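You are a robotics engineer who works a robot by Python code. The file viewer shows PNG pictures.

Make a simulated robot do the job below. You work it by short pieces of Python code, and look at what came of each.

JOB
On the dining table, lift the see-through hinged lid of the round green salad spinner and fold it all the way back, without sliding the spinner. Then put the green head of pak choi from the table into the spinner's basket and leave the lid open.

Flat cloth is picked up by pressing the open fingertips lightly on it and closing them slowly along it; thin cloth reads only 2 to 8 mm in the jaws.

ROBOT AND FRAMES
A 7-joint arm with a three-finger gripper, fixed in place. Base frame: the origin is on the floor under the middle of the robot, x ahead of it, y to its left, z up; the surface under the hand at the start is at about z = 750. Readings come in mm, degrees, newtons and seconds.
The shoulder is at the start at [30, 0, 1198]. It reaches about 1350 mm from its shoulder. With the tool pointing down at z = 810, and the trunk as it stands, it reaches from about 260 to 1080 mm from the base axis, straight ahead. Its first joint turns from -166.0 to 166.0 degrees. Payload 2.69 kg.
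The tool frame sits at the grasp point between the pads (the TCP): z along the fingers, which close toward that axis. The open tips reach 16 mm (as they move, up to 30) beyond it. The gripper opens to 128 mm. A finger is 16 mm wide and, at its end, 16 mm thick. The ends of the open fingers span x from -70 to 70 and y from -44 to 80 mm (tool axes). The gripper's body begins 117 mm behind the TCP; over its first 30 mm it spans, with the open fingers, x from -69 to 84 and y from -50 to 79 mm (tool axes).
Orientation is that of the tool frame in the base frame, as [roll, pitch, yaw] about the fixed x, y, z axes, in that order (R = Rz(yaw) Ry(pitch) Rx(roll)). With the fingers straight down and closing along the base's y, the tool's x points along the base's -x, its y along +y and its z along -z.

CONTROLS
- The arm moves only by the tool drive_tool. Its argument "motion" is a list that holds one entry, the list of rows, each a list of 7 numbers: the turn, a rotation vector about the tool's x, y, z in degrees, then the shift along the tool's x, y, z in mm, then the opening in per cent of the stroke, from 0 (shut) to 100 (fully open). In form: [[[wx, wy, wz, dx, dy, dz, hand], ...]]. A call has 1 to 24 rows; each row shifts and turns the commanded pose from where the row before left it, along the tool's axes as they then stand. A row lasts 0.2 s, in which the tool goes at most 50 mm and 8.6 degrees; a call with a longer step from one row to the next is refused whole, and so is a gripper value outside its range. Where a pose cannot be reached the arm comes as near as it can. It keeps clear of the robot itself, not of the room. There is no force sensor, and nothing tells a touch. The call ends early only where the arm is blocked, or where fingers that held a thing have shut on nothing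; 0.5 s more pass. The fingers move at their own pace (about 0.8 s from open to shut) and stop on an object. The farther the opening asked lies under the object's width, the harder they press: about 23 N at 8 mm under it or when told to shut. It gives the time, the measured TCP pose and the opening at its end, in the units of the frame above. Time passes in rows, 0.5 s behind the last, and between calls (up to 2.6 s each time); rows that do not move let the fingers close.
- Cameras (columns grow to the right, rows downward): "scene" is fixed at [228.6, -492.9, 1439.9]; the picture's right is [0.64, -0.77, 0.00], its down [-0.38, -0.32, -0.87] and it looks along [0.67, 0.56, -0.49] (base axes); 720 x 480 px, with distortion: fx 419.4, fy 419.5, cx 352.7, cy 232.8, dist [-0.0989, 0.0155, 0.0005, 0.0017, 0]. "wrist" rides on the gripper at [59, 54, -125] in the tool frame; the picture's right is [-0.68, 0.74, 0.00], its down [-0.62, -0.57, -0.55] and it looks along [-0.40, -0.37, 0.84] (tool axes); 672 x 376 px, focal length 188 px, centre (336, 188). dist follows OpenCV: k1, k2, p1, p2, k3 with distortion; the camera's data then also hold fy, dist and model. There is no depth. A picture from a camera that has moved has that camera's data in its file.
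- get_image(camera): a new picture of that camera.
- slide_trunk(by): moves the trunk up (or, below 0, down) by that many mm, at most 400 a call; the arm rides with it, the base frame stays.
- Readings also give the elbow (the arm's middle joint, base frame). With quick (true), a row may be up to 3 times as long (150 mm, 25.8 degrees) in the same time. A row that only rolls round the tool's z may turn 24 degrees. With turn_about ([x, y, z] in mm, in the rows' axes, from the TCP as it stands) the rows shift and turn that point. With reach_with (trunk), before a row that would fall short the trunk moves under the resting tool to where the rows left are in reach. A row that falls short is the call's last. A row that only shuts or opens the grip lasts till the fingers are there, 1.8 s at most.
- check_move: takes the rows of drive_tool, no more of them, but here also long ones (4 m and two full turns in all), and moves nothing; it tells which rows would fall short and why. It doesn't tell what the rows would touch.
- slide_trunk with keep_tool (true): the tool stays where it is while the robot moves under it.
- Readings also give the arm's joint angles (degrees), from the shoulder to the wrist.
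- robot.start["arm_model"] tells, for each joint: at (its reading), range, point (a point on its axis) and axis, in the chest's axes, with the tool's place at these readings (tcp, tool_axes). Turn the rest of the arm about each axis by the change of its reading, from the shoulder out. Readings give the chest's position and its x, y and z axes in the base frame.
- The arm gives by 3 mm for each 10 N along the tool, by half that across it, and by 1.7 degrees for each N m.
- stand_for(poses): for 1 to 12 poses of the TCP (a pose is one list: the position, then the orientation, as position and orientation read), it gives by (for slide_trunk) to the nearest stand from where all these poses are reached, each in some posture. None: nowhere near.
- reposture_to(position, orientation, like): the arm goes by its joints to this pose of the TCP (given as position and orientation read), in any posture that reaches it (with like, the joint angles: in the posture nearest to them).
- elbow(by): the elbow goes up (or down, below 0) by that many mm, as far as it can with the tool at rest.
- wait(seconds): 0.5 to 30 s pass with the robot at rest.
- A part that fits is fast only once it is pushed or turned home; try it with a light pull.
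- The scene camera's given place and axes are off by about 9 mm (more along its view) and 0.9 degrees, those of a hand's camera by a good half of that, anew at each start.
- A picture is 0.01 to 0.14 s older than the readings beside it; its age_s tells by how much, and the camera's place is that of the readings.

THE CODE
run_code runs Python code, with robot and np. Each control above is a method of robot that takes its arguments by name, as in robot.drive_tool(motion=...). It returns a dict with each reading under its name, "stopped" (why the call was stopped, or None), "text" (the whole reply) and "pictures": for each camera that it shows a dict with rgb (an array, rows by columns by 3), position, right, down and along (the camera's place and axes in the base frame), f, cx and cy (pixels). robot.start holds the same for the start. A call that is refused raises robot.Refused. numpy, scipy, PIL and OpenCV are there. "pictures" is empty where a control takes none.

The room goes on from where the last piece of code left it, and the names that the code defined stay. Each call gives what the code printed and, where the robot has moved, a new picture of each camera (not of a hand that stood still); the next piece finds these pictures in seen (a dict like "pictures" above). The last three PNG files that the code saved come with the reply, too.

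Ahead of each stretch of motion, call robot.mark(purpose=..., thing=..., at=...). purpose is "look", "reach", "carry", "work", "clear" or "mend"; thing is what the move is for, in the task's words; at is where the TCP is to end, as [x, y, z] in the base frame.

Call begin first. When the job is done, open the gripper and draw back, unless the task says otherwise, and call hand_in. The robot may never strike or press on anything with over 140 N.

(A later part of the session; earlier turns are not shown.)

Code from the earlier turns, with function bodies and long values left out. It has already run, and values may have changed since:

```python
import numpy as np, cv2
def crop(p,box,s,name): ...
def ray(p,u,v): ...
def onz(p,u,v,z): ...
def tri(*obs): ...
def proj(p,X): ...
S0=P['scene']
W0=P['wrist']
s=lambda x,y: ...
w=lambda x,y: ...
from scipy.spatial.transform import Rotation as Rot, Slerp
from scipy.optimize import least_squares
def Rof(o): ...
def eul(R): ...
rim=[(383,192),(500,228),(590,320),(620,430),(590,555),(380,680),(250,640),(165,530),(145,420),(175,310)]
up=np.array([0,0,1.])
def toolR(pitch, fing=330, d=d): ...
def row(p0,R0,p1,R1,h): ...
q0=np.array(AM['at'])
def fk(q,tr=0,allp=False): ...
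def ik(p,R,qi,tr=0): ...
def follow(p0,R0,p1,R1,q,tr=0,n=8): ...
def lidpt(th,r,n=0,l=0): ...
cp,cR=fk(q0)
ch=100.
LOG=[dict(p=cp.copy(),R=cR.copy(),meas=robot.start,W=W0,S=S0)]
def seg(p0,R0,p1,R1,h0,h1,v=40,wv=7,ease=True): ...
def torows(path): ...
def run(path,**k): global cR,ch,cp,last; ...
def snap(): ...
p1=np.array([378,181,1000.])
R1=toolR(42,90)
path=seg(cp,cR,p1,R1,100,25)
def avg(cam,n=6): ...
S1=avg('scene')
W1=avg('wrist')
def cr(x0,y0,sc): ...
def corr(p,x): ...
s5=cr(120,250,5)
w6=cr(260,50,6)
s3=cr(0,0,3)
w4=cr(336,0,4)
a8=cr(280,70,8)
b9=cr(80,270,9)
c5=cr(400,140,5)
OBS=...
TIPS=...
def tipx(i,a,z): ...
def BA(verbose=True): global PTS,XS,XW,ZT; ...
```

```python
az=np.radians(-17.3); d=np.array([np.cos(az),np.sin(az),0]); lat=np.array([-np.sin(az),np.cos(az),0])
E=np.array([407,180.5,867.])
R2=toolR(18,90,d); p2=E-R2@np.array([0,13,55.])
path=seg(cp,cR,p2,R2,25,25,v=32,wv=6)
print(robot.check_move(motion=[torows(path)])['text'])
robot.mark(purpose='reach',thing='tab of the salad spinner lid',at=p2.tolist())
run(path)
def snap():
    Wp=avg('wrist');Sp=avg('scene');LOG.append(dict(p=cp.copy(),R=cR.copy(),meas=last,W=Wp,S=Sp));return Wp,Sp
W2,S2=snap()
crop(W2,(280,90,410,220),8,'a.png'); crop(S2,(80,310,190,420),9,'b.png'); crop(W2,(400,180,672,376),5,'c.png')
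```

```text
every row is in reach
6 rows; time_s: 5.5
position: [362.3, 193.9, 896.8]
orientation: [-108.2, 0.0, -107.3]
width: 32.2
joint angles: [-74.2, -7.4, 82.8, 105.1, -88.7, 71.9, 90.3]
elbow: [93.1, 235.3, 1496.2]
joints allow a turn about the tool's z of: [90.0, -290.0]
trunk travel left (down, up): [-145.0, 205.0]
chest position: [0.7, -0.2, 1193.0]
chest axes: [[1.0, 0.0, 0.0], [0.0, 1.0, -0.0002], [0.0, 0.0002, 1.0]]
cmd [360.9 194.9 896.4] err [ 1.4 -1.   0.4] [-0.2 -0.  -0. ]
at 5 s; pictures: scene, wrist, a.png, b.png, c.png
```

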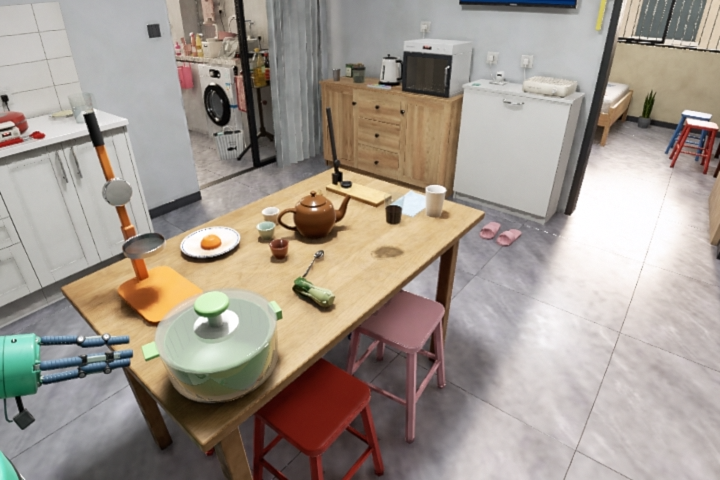

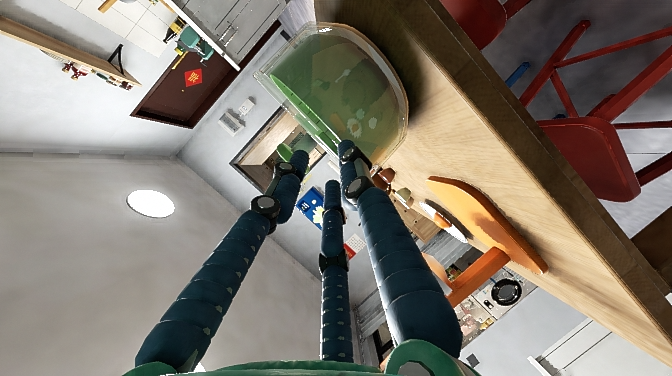

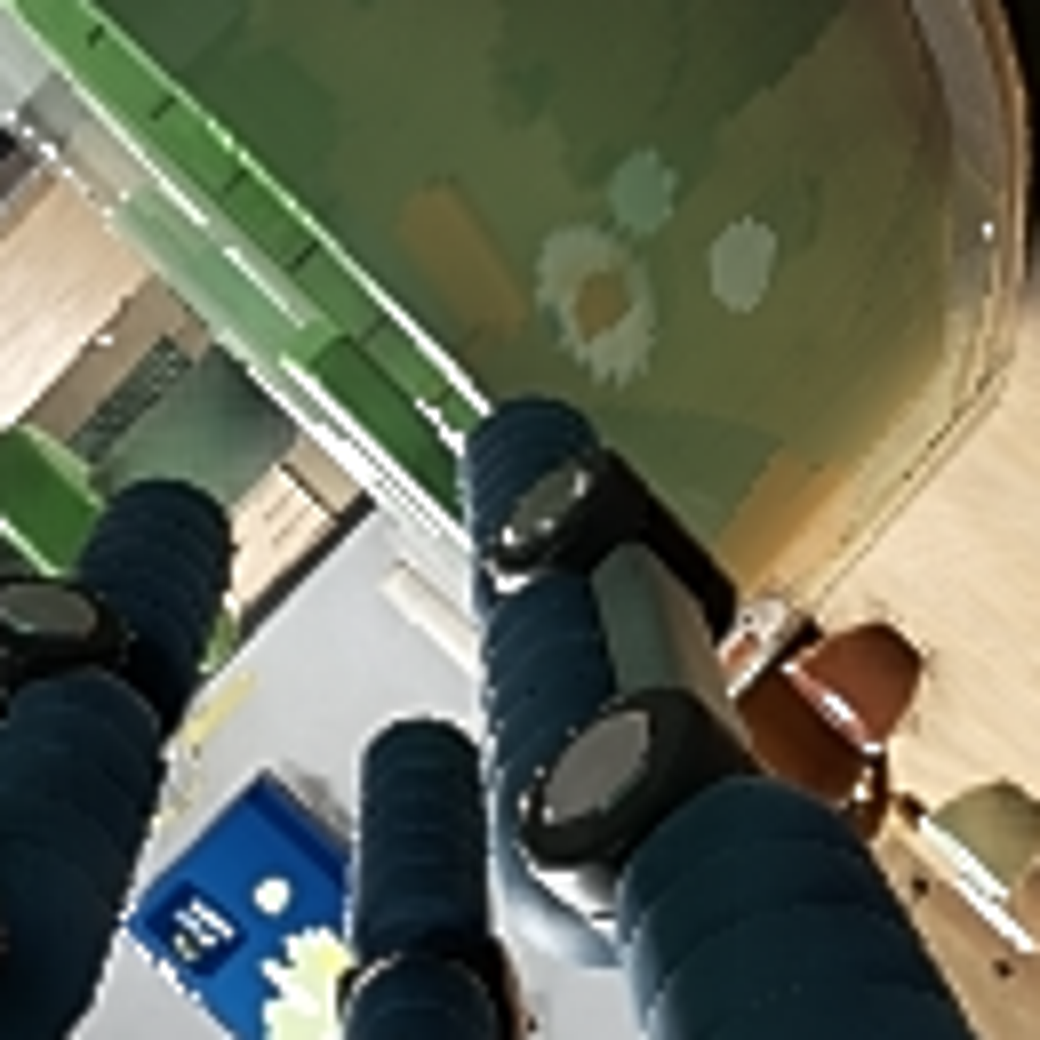

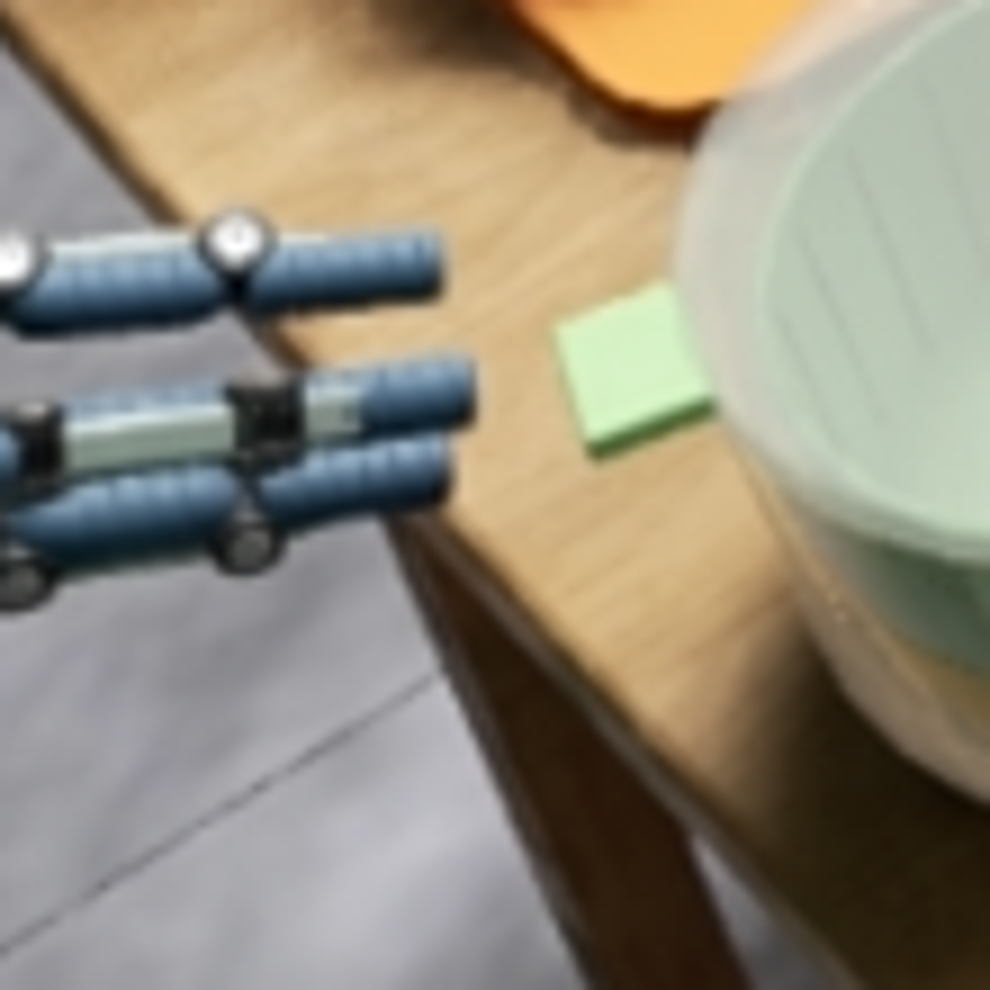

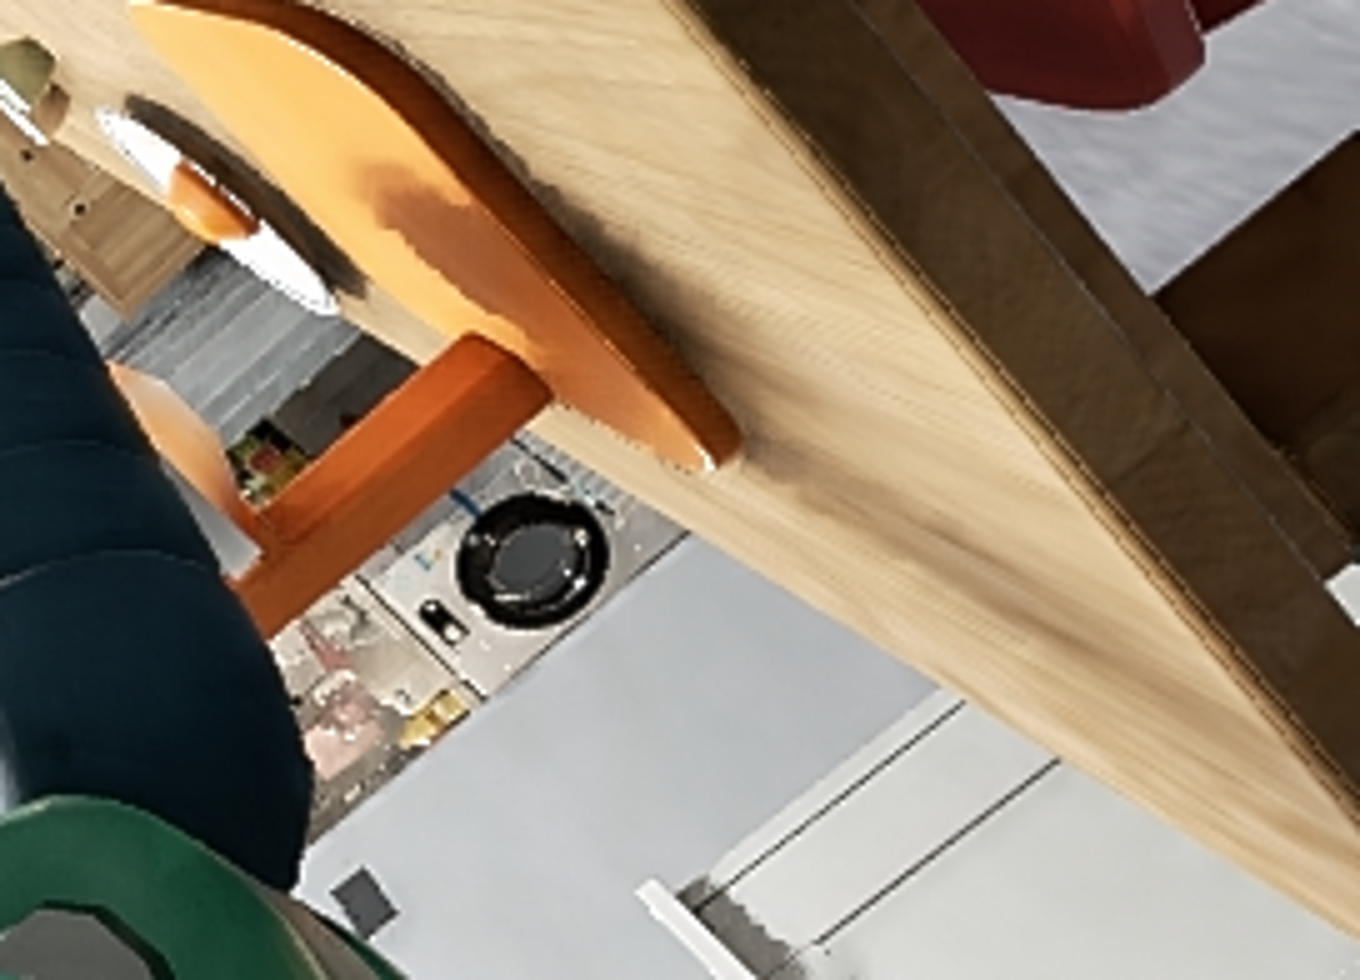

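```python
a2=cr(280,90,8);b2=cr(80,310,9);c2=cr(400,180,5)
for n in ['tabR','tabRb','tabL']: print(n,(proj(corr(W2,XW),PTS[n])[0]+.5-[280,90])*8)
OBS['tabR'].append(('W',2,a2(312,372),.7));OBS['tabRb'].append(('W',2,a2(345,337),.7));OBS['orange'].append(('W',2,c2(212,203),1.))
TIPS+=[('S',2,210,b2(442,264)),('S',2,330,b2(474,390)),('S',2,90,b2(450,468))]
BA()
Rm=Rof(last['orientation']);pm=np.array(last['position'])
for n in ['tabR','tabRb','tabL']: print(n,Rm.T@(PTS[n]-pm))
W0c=corr(W0,XW)
zt=PTS['disc'][2]
pts=np.array([onz(W0c,*w6(*q),zt-3)[:2] for q in rim])
r=least_squares(lambda c:np.linalg.norm(pts-c[:2],axis=1)-c[2],[536,133,120]);print(r.x)
W1c=corr(W1,XW)
print('tab root',onz(W1c,*a8(621,197),PTS['tabR'][2]),onz(W1c,*a8(765,387),PTS['tabR'][2]))
crop(S2,(250,285,300,335),18,'a.png'); crop(W2,(240,10,420,180),6,'b.png'); crop(W0,(320,140,360,175),24,'c.png')
```

```text
tabR [302.6 384. ]
tabRb [335.9 349.2]
tabL [521.5 594.5]
tabL [415.7 200.1 873. ] [ 0.2 -0.1 -0.3 -0.   0.1 -0. ]
tabR [403.8 162.3 873.5] [ 0.2 -0.6  0.2 -0.1  0.1 -0.5 -0.1  0.2]
tabRb [403.9 162.3 867.6] [ 0.3 -0.3  0.1 -0.3 -0.   0.2]
knob [547.3 139.2 931.5] [-0.2  0.1  0.1  0.4  0.1 -0.1]
disc [546.5 139.3 874.6] [-0.1  0.3 -0.1  0.6  0.3  0.5]
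hingeL [682.4 118.  862.2] [-0.2  0.1  0.2  0.4]
hingeR [670.4  81.4 862.4] [ 0.1 -0.1 -0.1 -0.2]
tc2 [402.6 750.1 752.4] [-0.1 -0.1 -0.  -0.2]
tc1 [406.2  21.8 738.2] [-0.5  0.2  0.2  0.4]
orange [818.8 599.3 767.7] [ 0.1  1.6  0.3 -0.2 -0.6  0.2 -0.1  0.2]
cup [577.6 501.5 911.6] [-1.3  0.3  1.2  0.5 -0.4 -0.3]
spoon [990.8 285.9 765. ] [ 0.1 -0.1 -0.1 -0.3]
lever [1414.2  623.3 1079.1] [ 0.  -0.1 -0.  -0.1]
S 0 330 [-0.4 -0.5]
S 0 90 [0.4 0.5]
S 0 210 [ 0.7 -0.2]
W 0 90 [-1.2  0.6]
W 0 210 [-0.9  2. ]
W 0 330 [ 0.6 -1. ]
S 1 210 [-1.   0.4]
S 1 330 [-1.2  0.4]
S 1 90 [-0.4  0.3]
W 1 90 [ 0.2 -0.1]
W 1 330 [ 0. -0.]
W 1 210 [0.5 0. ]
S 2 210 [0.5 0.2]
S 2 330 [0.3 0. ]
S 2 90 [ 0.4 -0. ]
S [-0.46, -6.72, 15.36, 0.22, -0.11, 0.7] W [7.8, 3.79, 0.09, -0.4, 0.37, 0.41] [16. 31.]
tabR [17.9  6.9 53.9]
tabRb [17.8 12.4 55.8]
tabL [-21.8   7.3  54.1]
[545.9 139.3 120.3]
tab root [429.1 156.4 873.5] [440.3 192.1 873.5]
at 5 s; pictures: a.png, b.png, c.png
```

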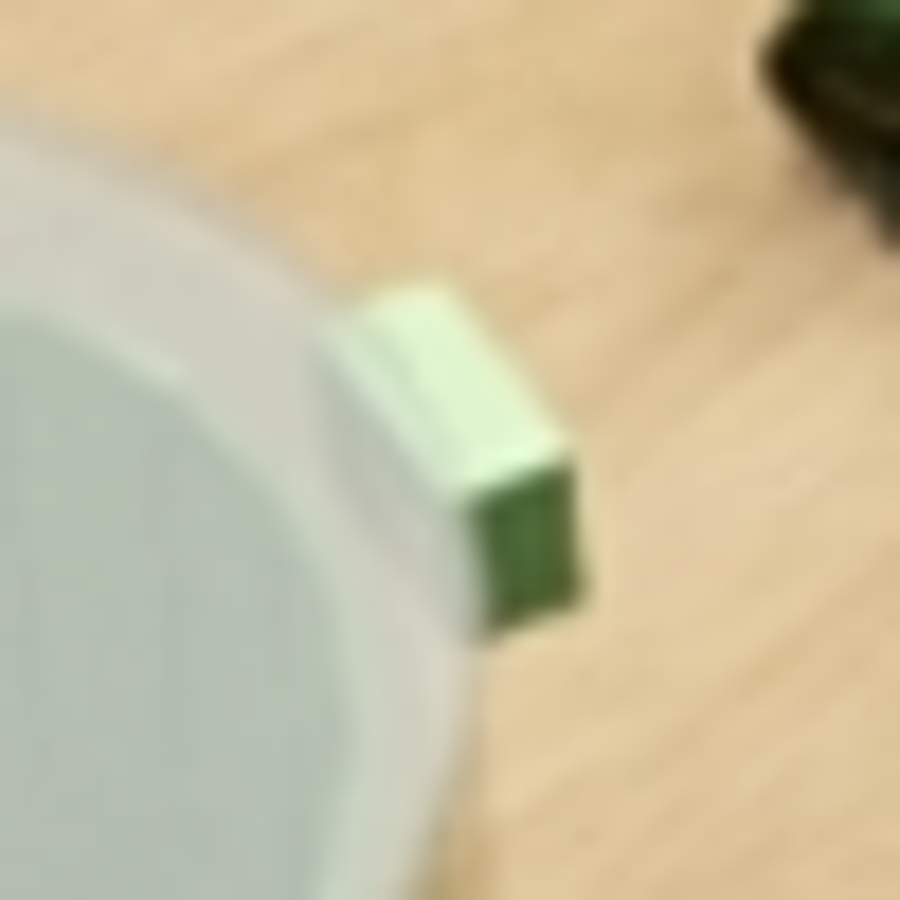

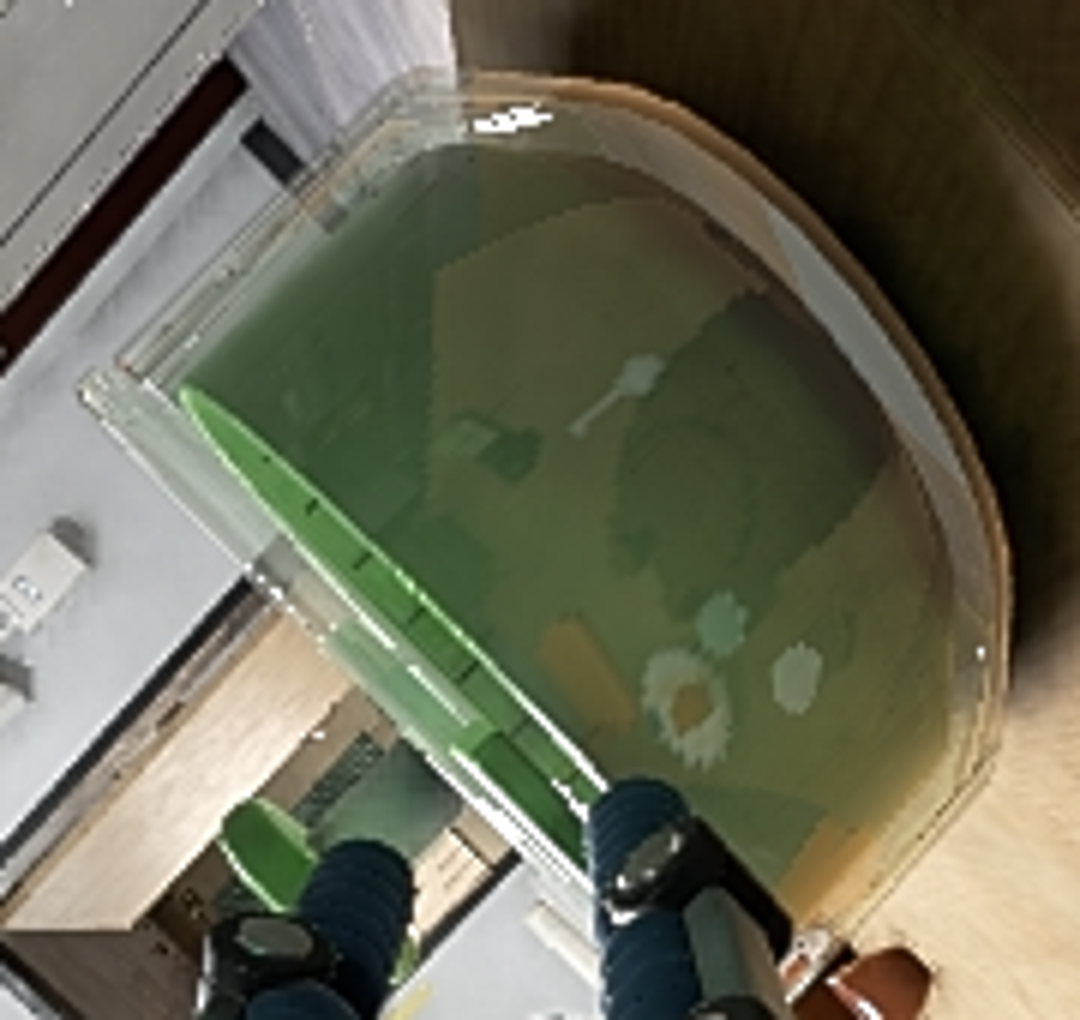

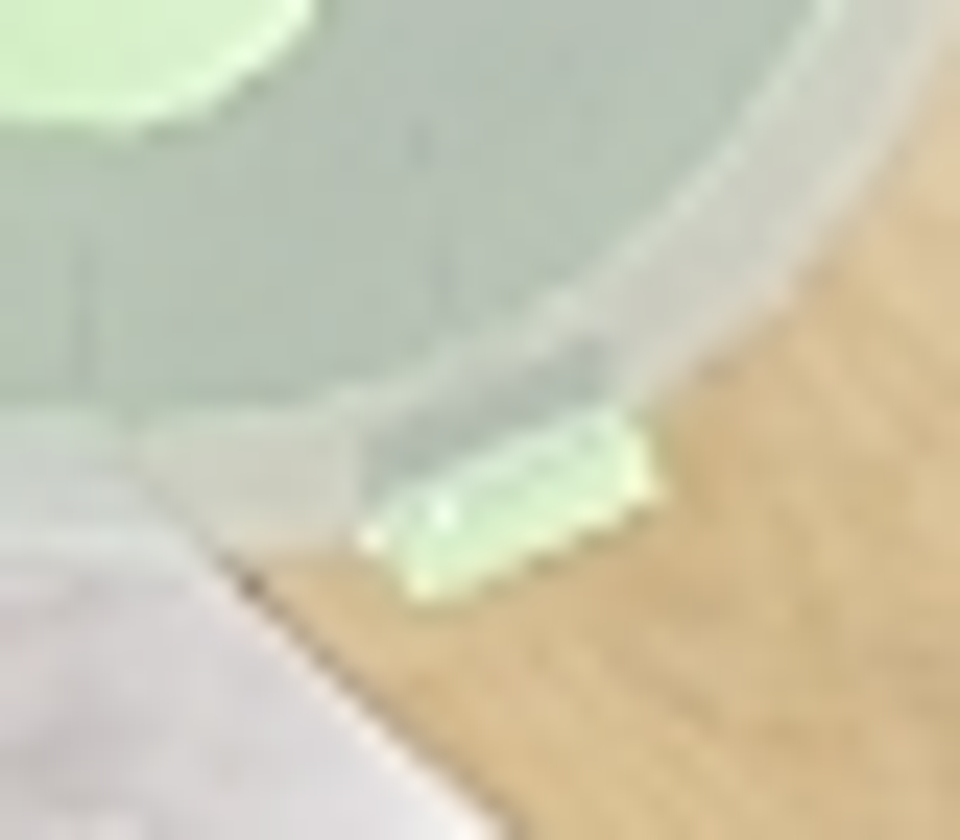

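```python
az=np.radians(-17.1); d=np.array([np.cos(az),np.sin(az),0]); lat=np.array([-np.sin(az),np.cos(az),0])
C=np.array([546.,139.4,866]); H=C+d*127; RT=269.5
def fork(th,al,h,ey,ez):
    R=toolR(th+al,90,d); return (lidpt(th,RT,1.5)-R@np.array([0,ey,ez]),R,h)
path=[fork(0,18,25,13,z) for z in (46,32,19,12.5)]
print(np.array(torows(path)))
ths=[1,3,6,10,15,20,25,30,35,39.5,43,45]
path2=[fork(t,18-10*t/45,25,16,12.5-3*t/45) for t in ths]
print(robot.check_move(motion=[torows(path+path2)])['text'])
robot.mark(purpose='work',thing='lid of the salad spinner',at=path2[-1][0].tolist())
run(path+path2)
W3,S3=snap()
crop(W3,(240,20,440,220),5,'a.png'); crop(S3,(100,150,320,420),4,'b.png')
```

```text
[[-0.  -0.2 -0.1 -1.5 -1.2 11.2 25. ]
 [ 0.   0.   0.   0.   0.  14.  25. ]
 [ 0.   0.   0.  -0.  -0.  13.  25. ]
 [ 0.   0.   0.   0.  -0.   6.5 25. ]]
every row is in reach
16 rows; time_s: 9.2
position: [494.5, 156.2, 1076.0]
orientation: [-143.0, 0.3, -107.0]
width: 32.2
joint angles: [-34.0, -16.6, 36.4, 128.2, -77.7, 28.5, 30.7]
elbow: [79.4, 31.4, 1708.2]
joints allow a turn about the tool's z of: [180.0, -210.0]
trunk travel left (down, up): [-145.0, 205.0]
chest position: [0.3, -0.3, 1199.5]
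chest axes: [[1.0, 0.0, 0.0001], [0.0, 1.0, -0.0001], [-0.0001, 0.0001, 1.0]]
cmd [ 493.   155.7 1074.8] err [1.5 0.5 1.2] [-0.  -0.3  0.1]
at 9 s; pictures: scene, wrist, a.png, b.png
```

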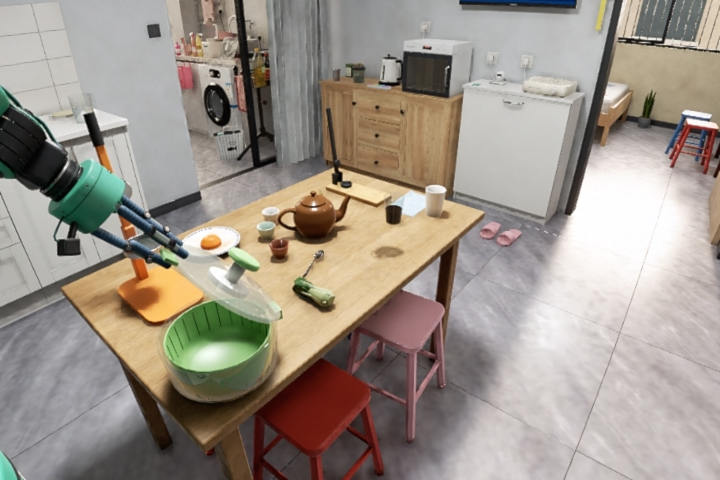

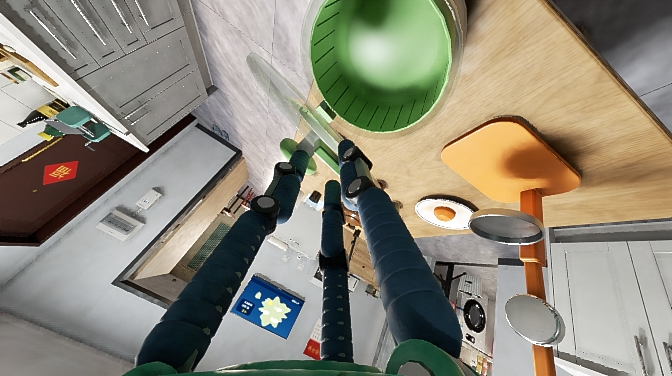

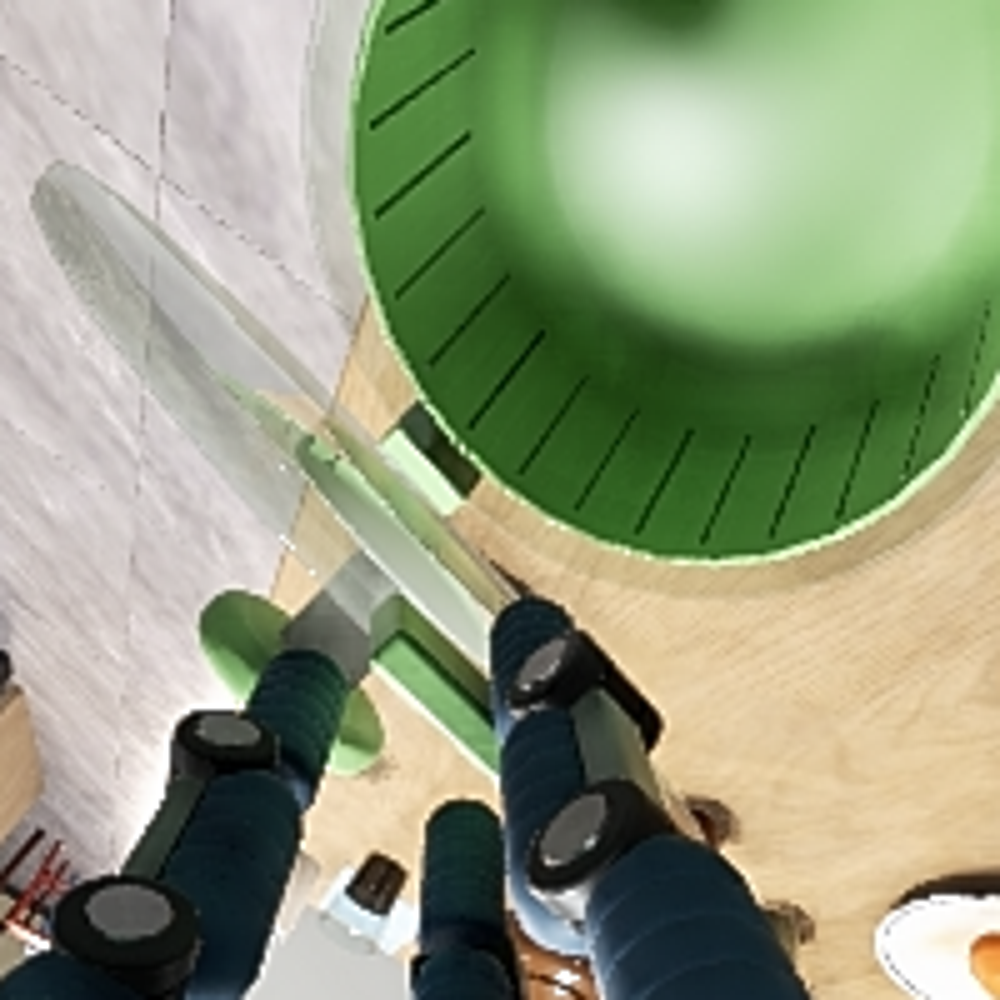

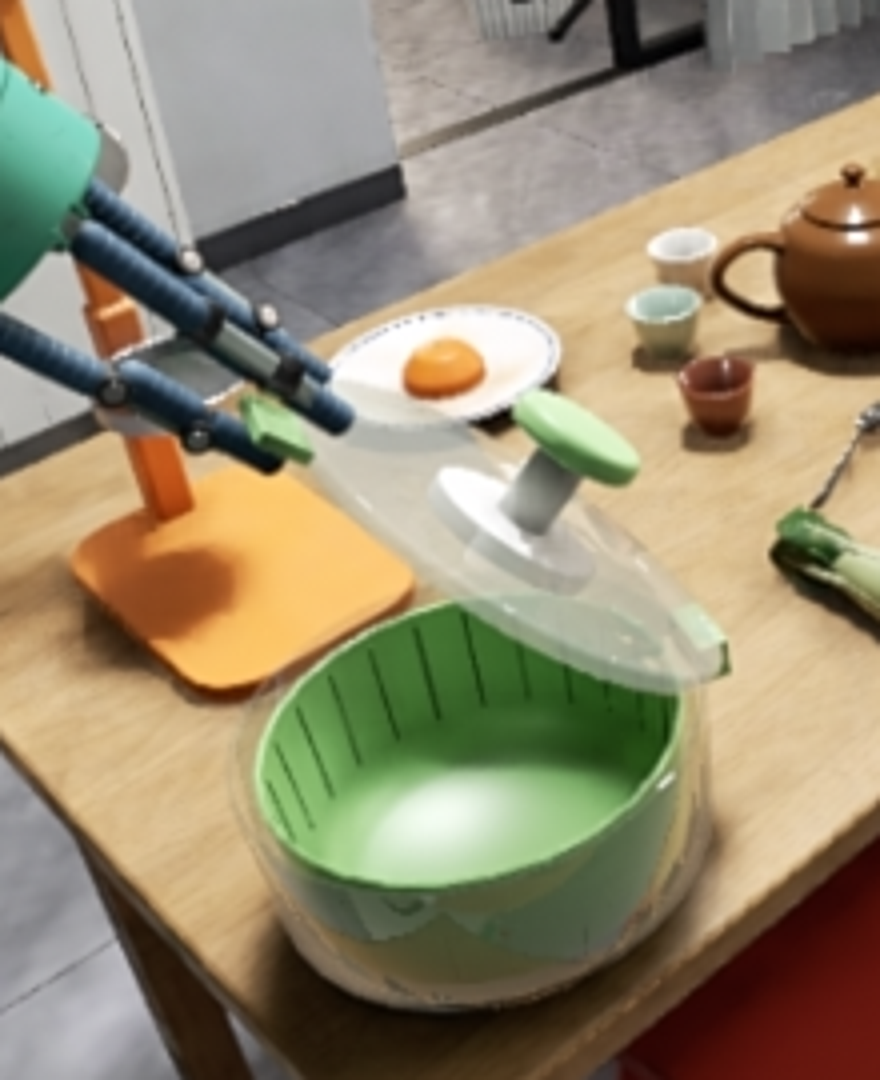

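```python
a3=cr(240,20,5);b3=cr(100,150,4)
W3c=corr(W3,XW);Sc=corr(S3,XS)
def lidmap(X,th,Hh):
    return Hh+Rot.from_rotvec(lat*np.radians(th)).apply(X-Hh)
ob=[(W3c,'tabR',a3(374,660)),(W3c,'tabRb',a3(399,630)),(Sc,'knob',b3(580,432)),(Sc,'disc',b3(516,522)),(Sc,'tabRb',b3(254,440)),(Sc,'tabR',b3(266,429))]
def f(x): return np.concatenate([proj(c,lidmap(PTS[n],x[0],H+d*x[1]+up*x[2]))[0]-uv for c,n,uv in ob]+[x[1:]/8])
r=least_squares(f,[45,0,0]);print(r.x,r.fun)
Rm=Rof(last['orientation']);pm=np.array(last['position'])
for n in ['tabR','tabRb','tabL']: print(n,Rm.T@(lidmap(PTS[n],r.x[0],H+d*r.x[1]+up*r.x[2])-pm))
def diffim(A,B,box,sc,name):
    D=np.clip(128+3*(np.asarray(A['rgb'],float)-np.asarray(B['rgb'],float)),0,255);crop({'rgb':D},box,sc,name)
diffim(S3,S2,(130,270,310,420),5,'a.png')
```

```text
[45.5  1.9  2.4] [ 1.5  1.4  2.   2.1  1.4 -0.1  0.3  0.8  1.1  0.5 -0.   0.5  0.2  0.3]
tabR [20.9  9.3  6. ]
tabRb [20.9 15.1  6.8]
tabL [-18.8   9.8   6.5]
at 9 s; pictures: a.png
```

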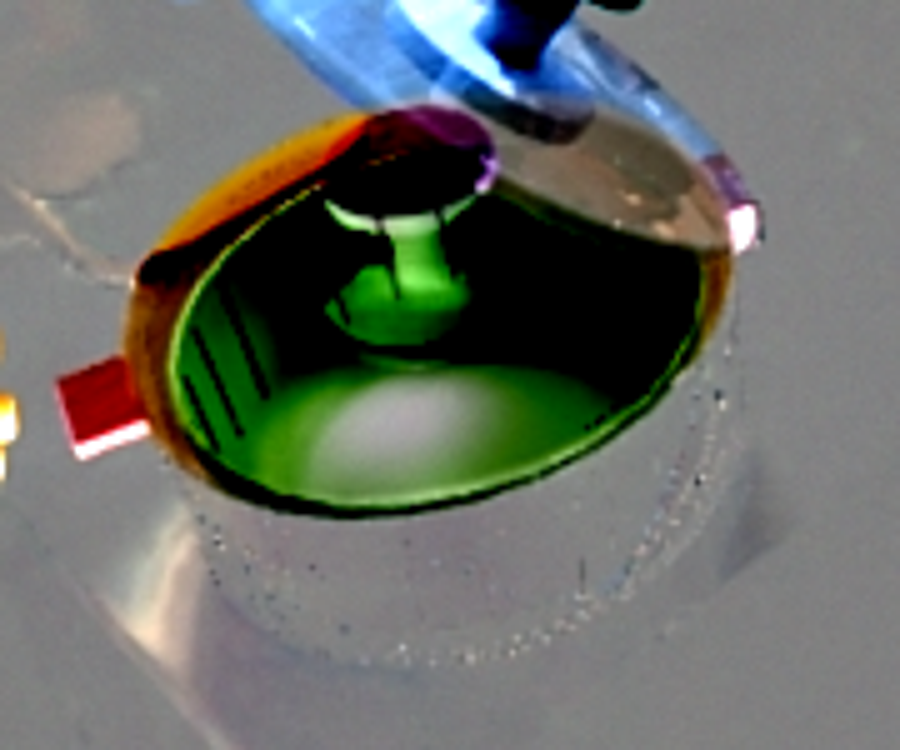

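```python
H=H+d*2+up*1.5; RT=271.5
def fork(th,al,h,ey,ez):
    R=toolR(th+al,90,d); return (lidpt(th,RT,0)-R@np.array([0,ey,ez]),R,h)
ths=[47,51,56,61.5,67,72.5,78,83,87.5,91,94]
path=[fork(t,8-8*(t-45)/49,25 if t<60 else 17,16-5*np.clip((t-56)/25,0,1),7.5) for t in ths]
robot.mark(purpose='work',thing='lid of the salad spinner',at=path[-1][0].tolist())
run(path)
W4,S4=snap()
crop(W4,(240,20,440,220),5,'a.png'); crop(S4,(140,100,360,420),3,'b.png');diffim(S4,S3,(130,270,310,420),5,'c.png')
```

```text
11 rows; time_s: 11.9
position: [701.2, 92.8, 1144.4]
orientation: [175.8, 0.1, -107.1]
width: 21.5
joint angles: [-7.1, 22.1, 2.1, 101.9, 2.1, 57.8, -67.0]
elbow: [284.9, 32.6, 1688.2]
joints allow a turn about the tool's z of: [240.0, -100.0]
trunk travel left (down, up): [-145.0, 205.0]
chest position: [0.6, -0.3, 1199.6]
chest axes: [[1.0, 0.0, -0.0002], [0.0, 1.0, 0.0], [0.0002, 0.0, 1.0]]
cmd [ 698.4   92.5 1145.1] err [ 2.8  0.3 -0.7] [-0.2 -0.1 -0. ]
at 12 s; pictures: scene, wrist, a.png, b.png, c.png
```

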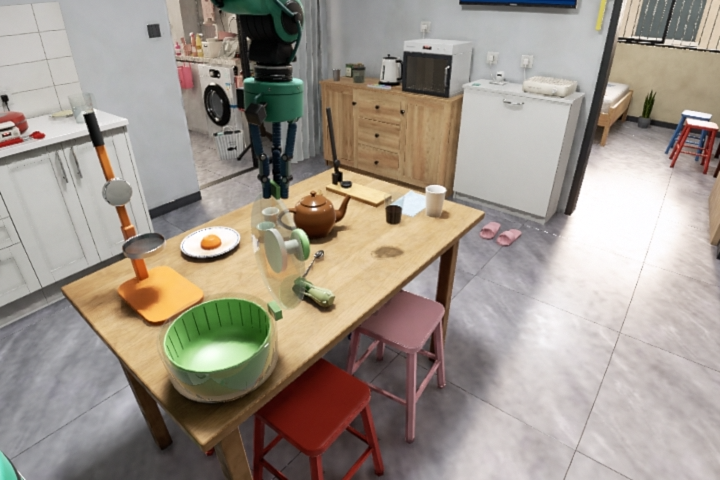

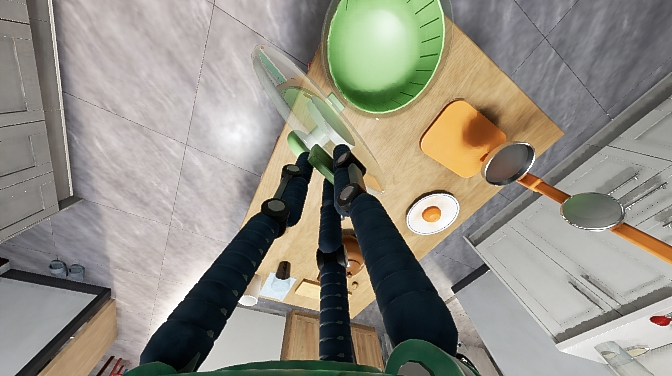

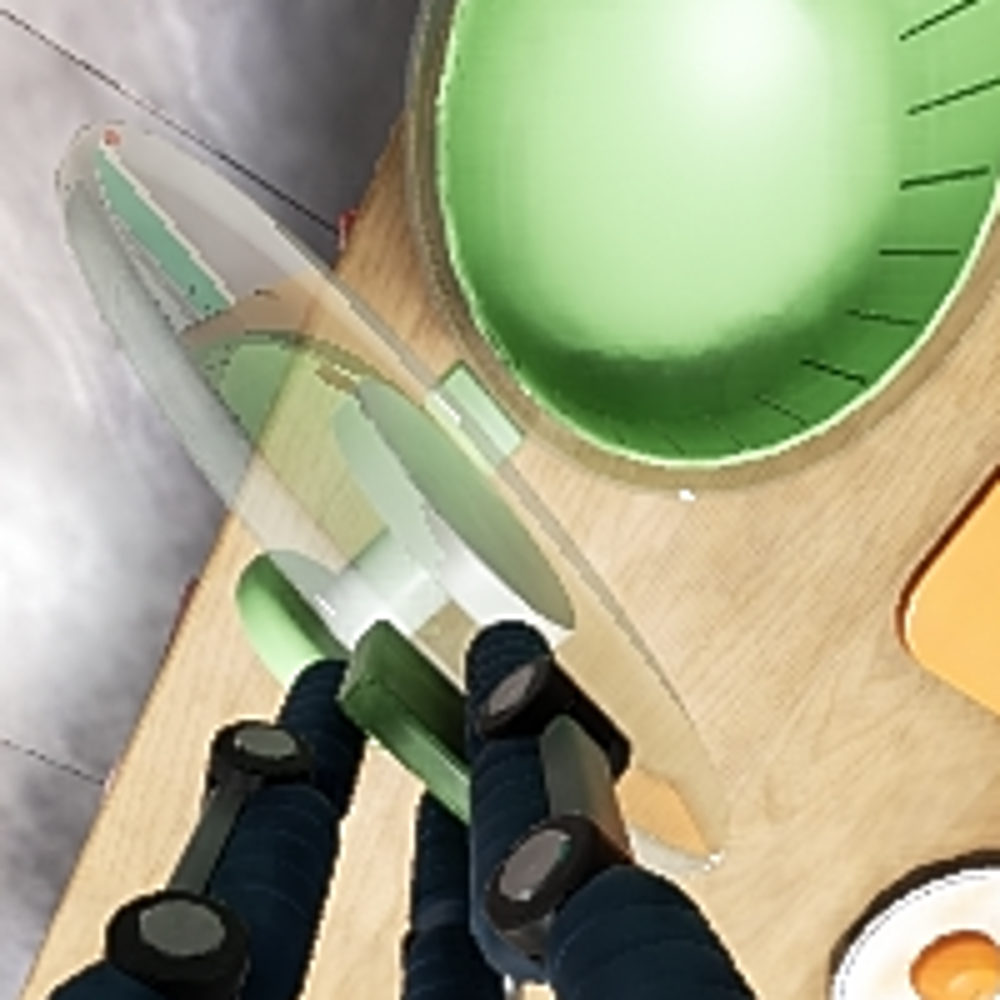

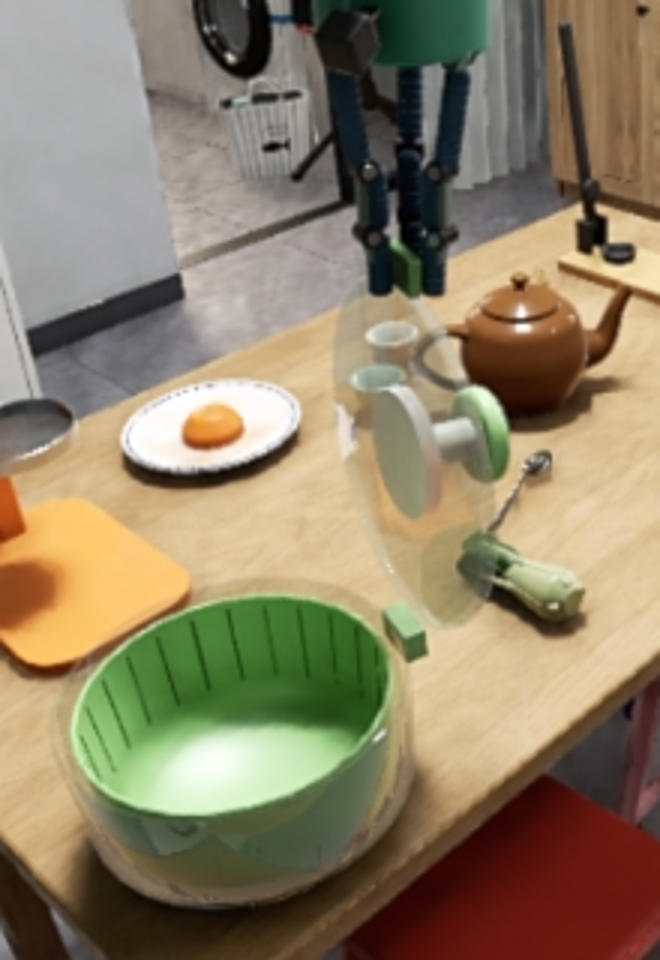

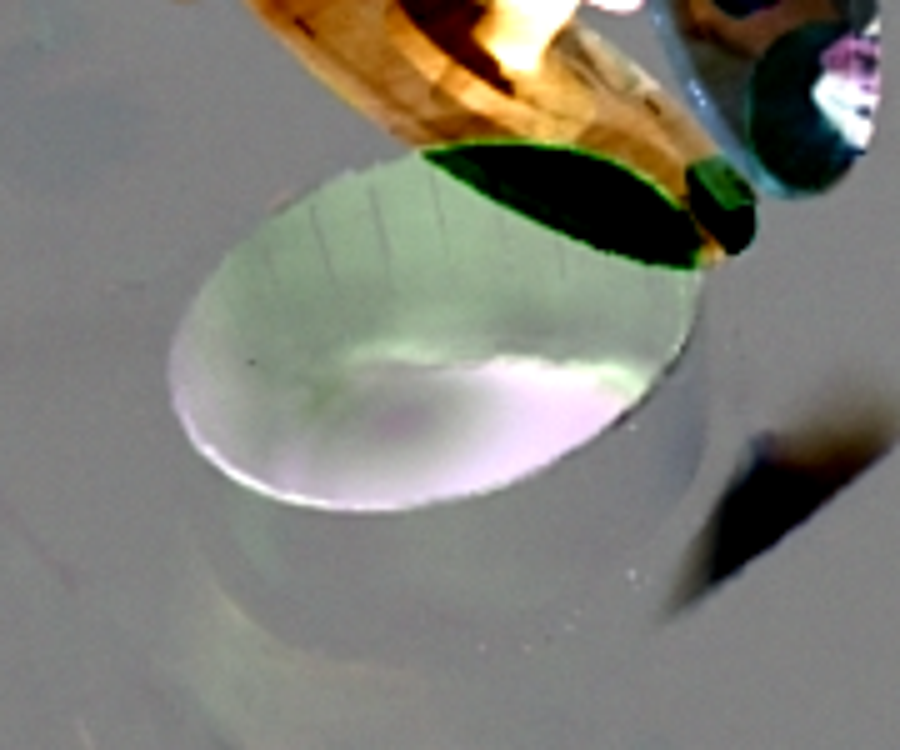

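```python
def lean(th,wd,ez,al=0): return fork(th,al,wd/1.28,-(wd/4-4)+6.5,ez)
path=[lean(96,26,3,-1.3),lean(97.3,32,-6,-1),lean(99,44,-13,-1),lean(101,58,-15,-1),lean(103,75,-15,-1),lean(104.5,75,-15,-1)]
print(np.array(torows(path)))
robot.mark(purpose='work',thing='lid of the salad spinner',at=path[-1][0].tolist())
run(path)
W5,S5=snap()
crop(W5,(230,20,430,220),5,'a.png'); crop(S5,(230,150,370,330),6,'b.png');diffim(S5,S4,(130,270,310,420),5,'c.png')
```

```text
[[-0.7 -0.   0.  -0.  -2.5  4.7 20.3]
 [-1.6 -0.  -0.   0.  -4.5  9.3 25. ]
 [-1.7  0.  -0.  -0.  -4.7  7.2 34.4]
 [-2.   0.   0.  -0.  -5.4  2.2 45.3]
 [-2.  -0.  -0.   0.  -4.7  0.  58.6]
 [-1.5  0.  -0.   0.  -6.7 -0.  58.6]]
6 rows; time_s: 13.6
position: [723.9, 84.0, 1116.4]
orientation: [166.3, 0.0, -107.1]
width: 74.9
joint angles: [-4.9, 29.9, 1.7, 94.0, 5.5, 67.3, -70.7]
elbow: [348.7, 27.5, 1651.0]
joints allow a turn about the tool's z of: [240.0, -100.0]
trunk travel left (down, up): [-145.0, 205.0]
chest position: [0.7, -0.5, 1199.6]
chest axes: [[1.0, 0.0, -0.0003], [0.0, 1.0, 0.0001], [0.0003, -0.0001, 1.0]]
cmd [ 723.3   84.9 1117.7] err [ 0.6 -0.9 -1.3] [-0.2  0.  -0. ]
at 14 s; pictures: scene, wrist, a.png, b.png, c.png
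```

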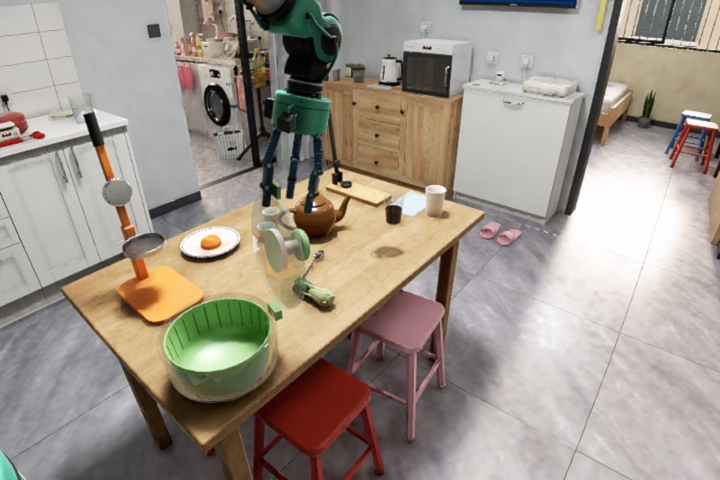

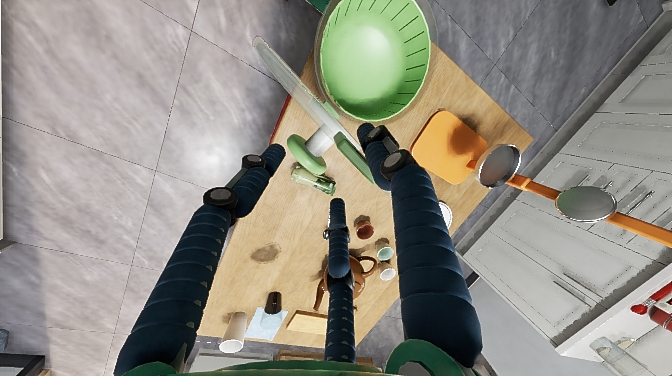

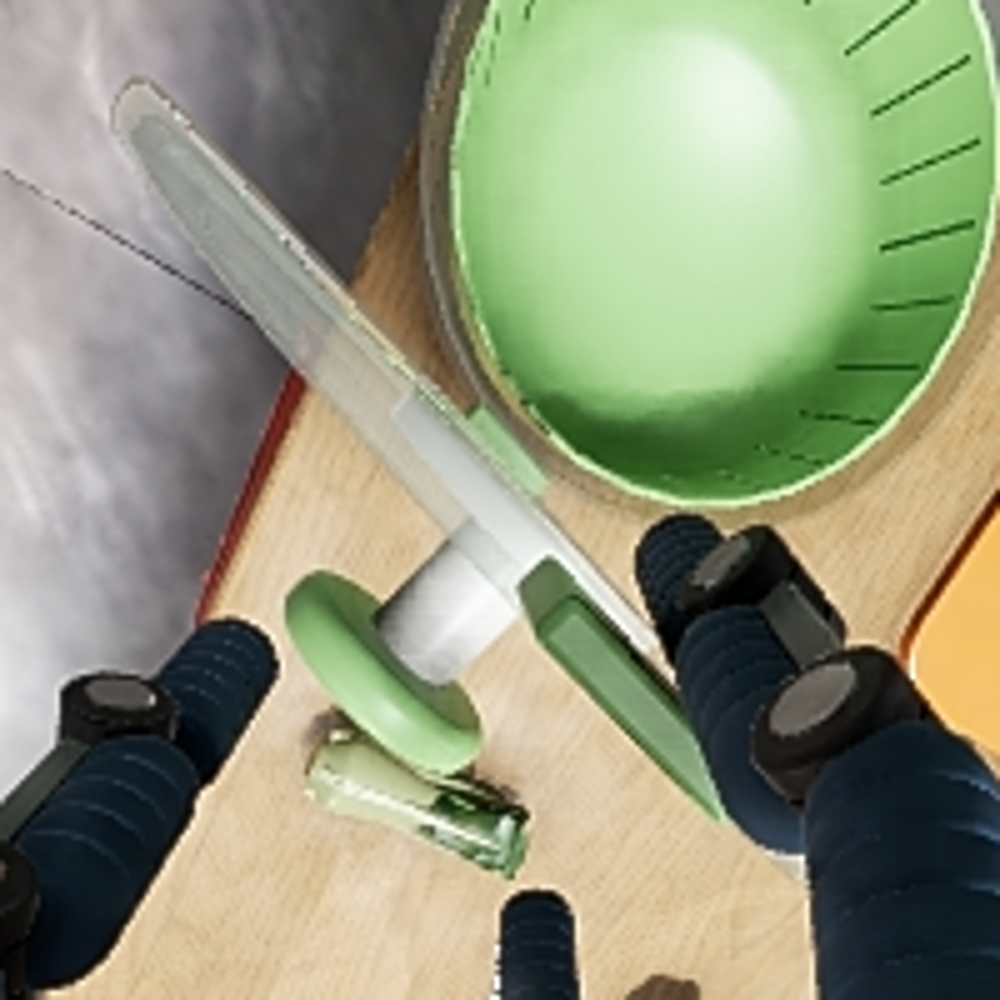

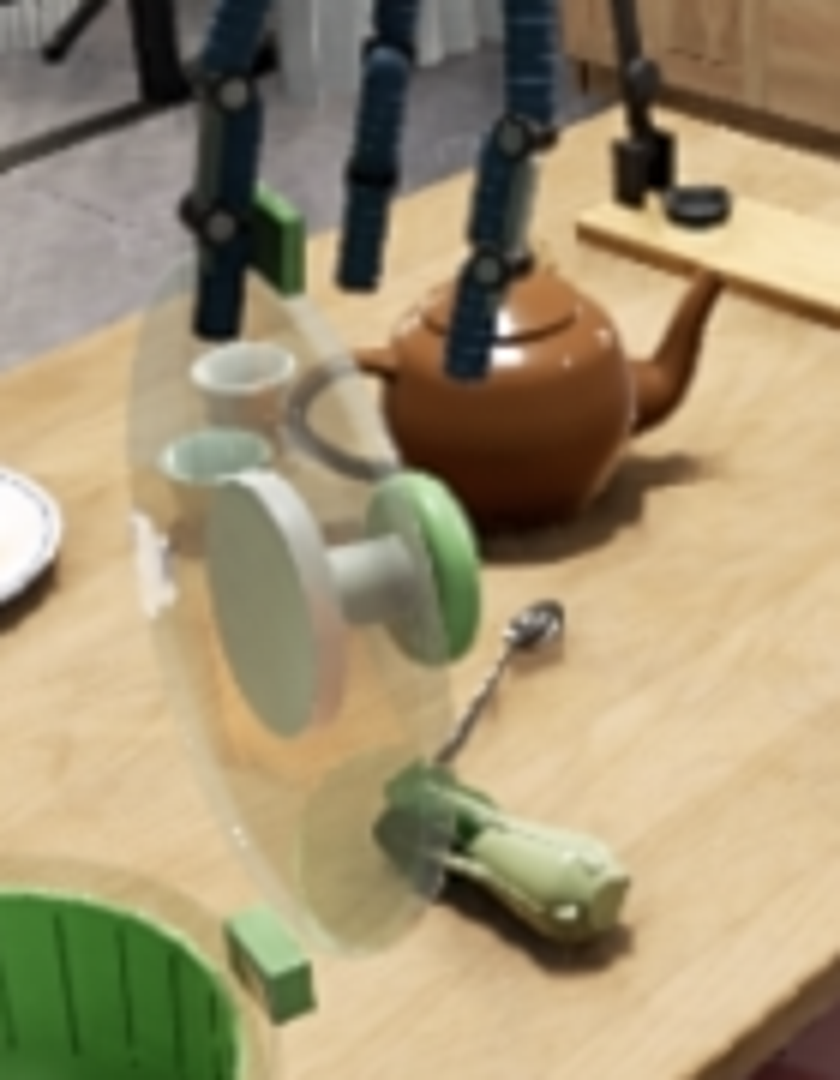

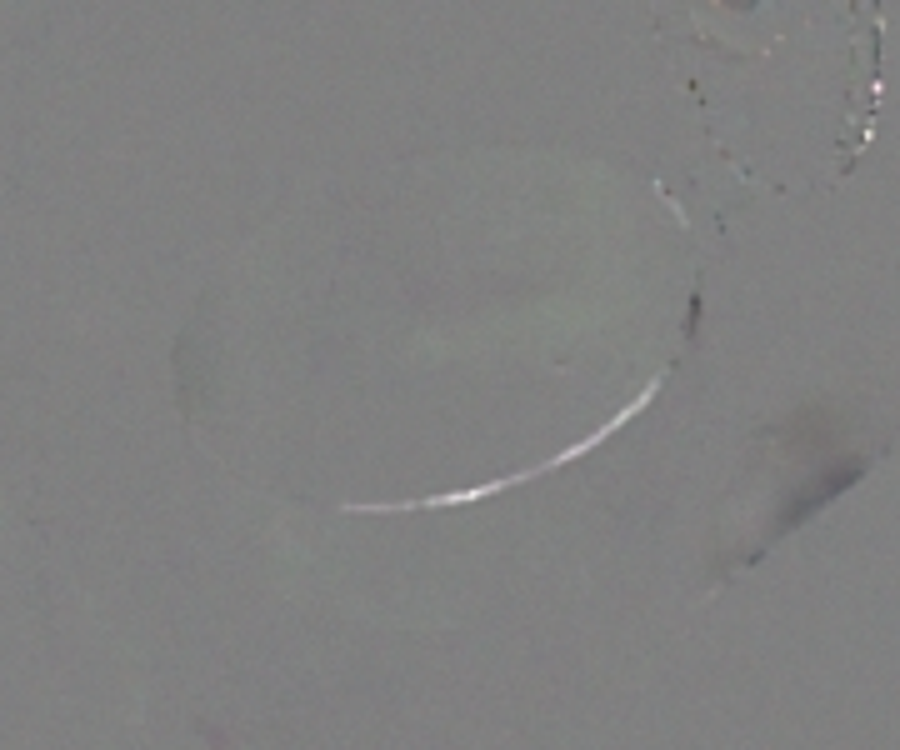

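```python
a4=cr(240,20,5);a5=cr(230,20,5);b5=cr(230,150,6)
W4c=corr(W4,XW);W5c=corr(W5,XW)
ob=[(W4c,'tabR',a4(339,703)),(W4c,'tabRb',a4(365,672)),(W5c,'tabR',a5(537,634)),(W5c,'tabRb',a5(570,596)),(W5c,'tabL',a5(724,825)),(Sc,'tabR',b5(304,218)),(Sc,'tabL',b5(262,186)),(Sc,'knob',b5(440,568))]
def f(x): return np.concatenate([proj(c,lidmap(PTS[n],x[0],H+d*x[1]+up*x[2])+lat*x[3])[0]-uv for c,n,uv in ob]+[x[1:]/4])
r=least_squares(f,[95,0,0,0]);print(r.x,r.fun)
for L in LOG[-2:]:
  Rm=Rof(L['meas']['orientation']);pm=np.array(L['meas']['position'])
  for n in ['tabR','tabRb','tabL']: print(n,Rm.T@(lidmap(PTS[n],r.x[0],H+d*r.x[1]+up*r.x[2])+lat*r.x[3]-pm))
diffim(S5,S4,(230,150,370,330),6,'a.png')
```

```text
[94.6  2.4 -2.   1.4] [-0.6 -0.  -0.6  1.5 -0.3 -0.7  0.   0.3  0.5 -0.1 -0.5  1.3 -2.4  0.  -0.1  0.5  0.6 -0.5  0.4]
tabR [19.6  0.1  6.4]
tabRb [19.6  5.9  6.4]
tabL [-20.    0.5   6.6]
tabR [ 17.9  29.2 -15.1]
tabRb [ 17.8  35.  -14.2]
tabL [-21.8  29.6 -14.9]
at 14 s; pictures: a.png
```

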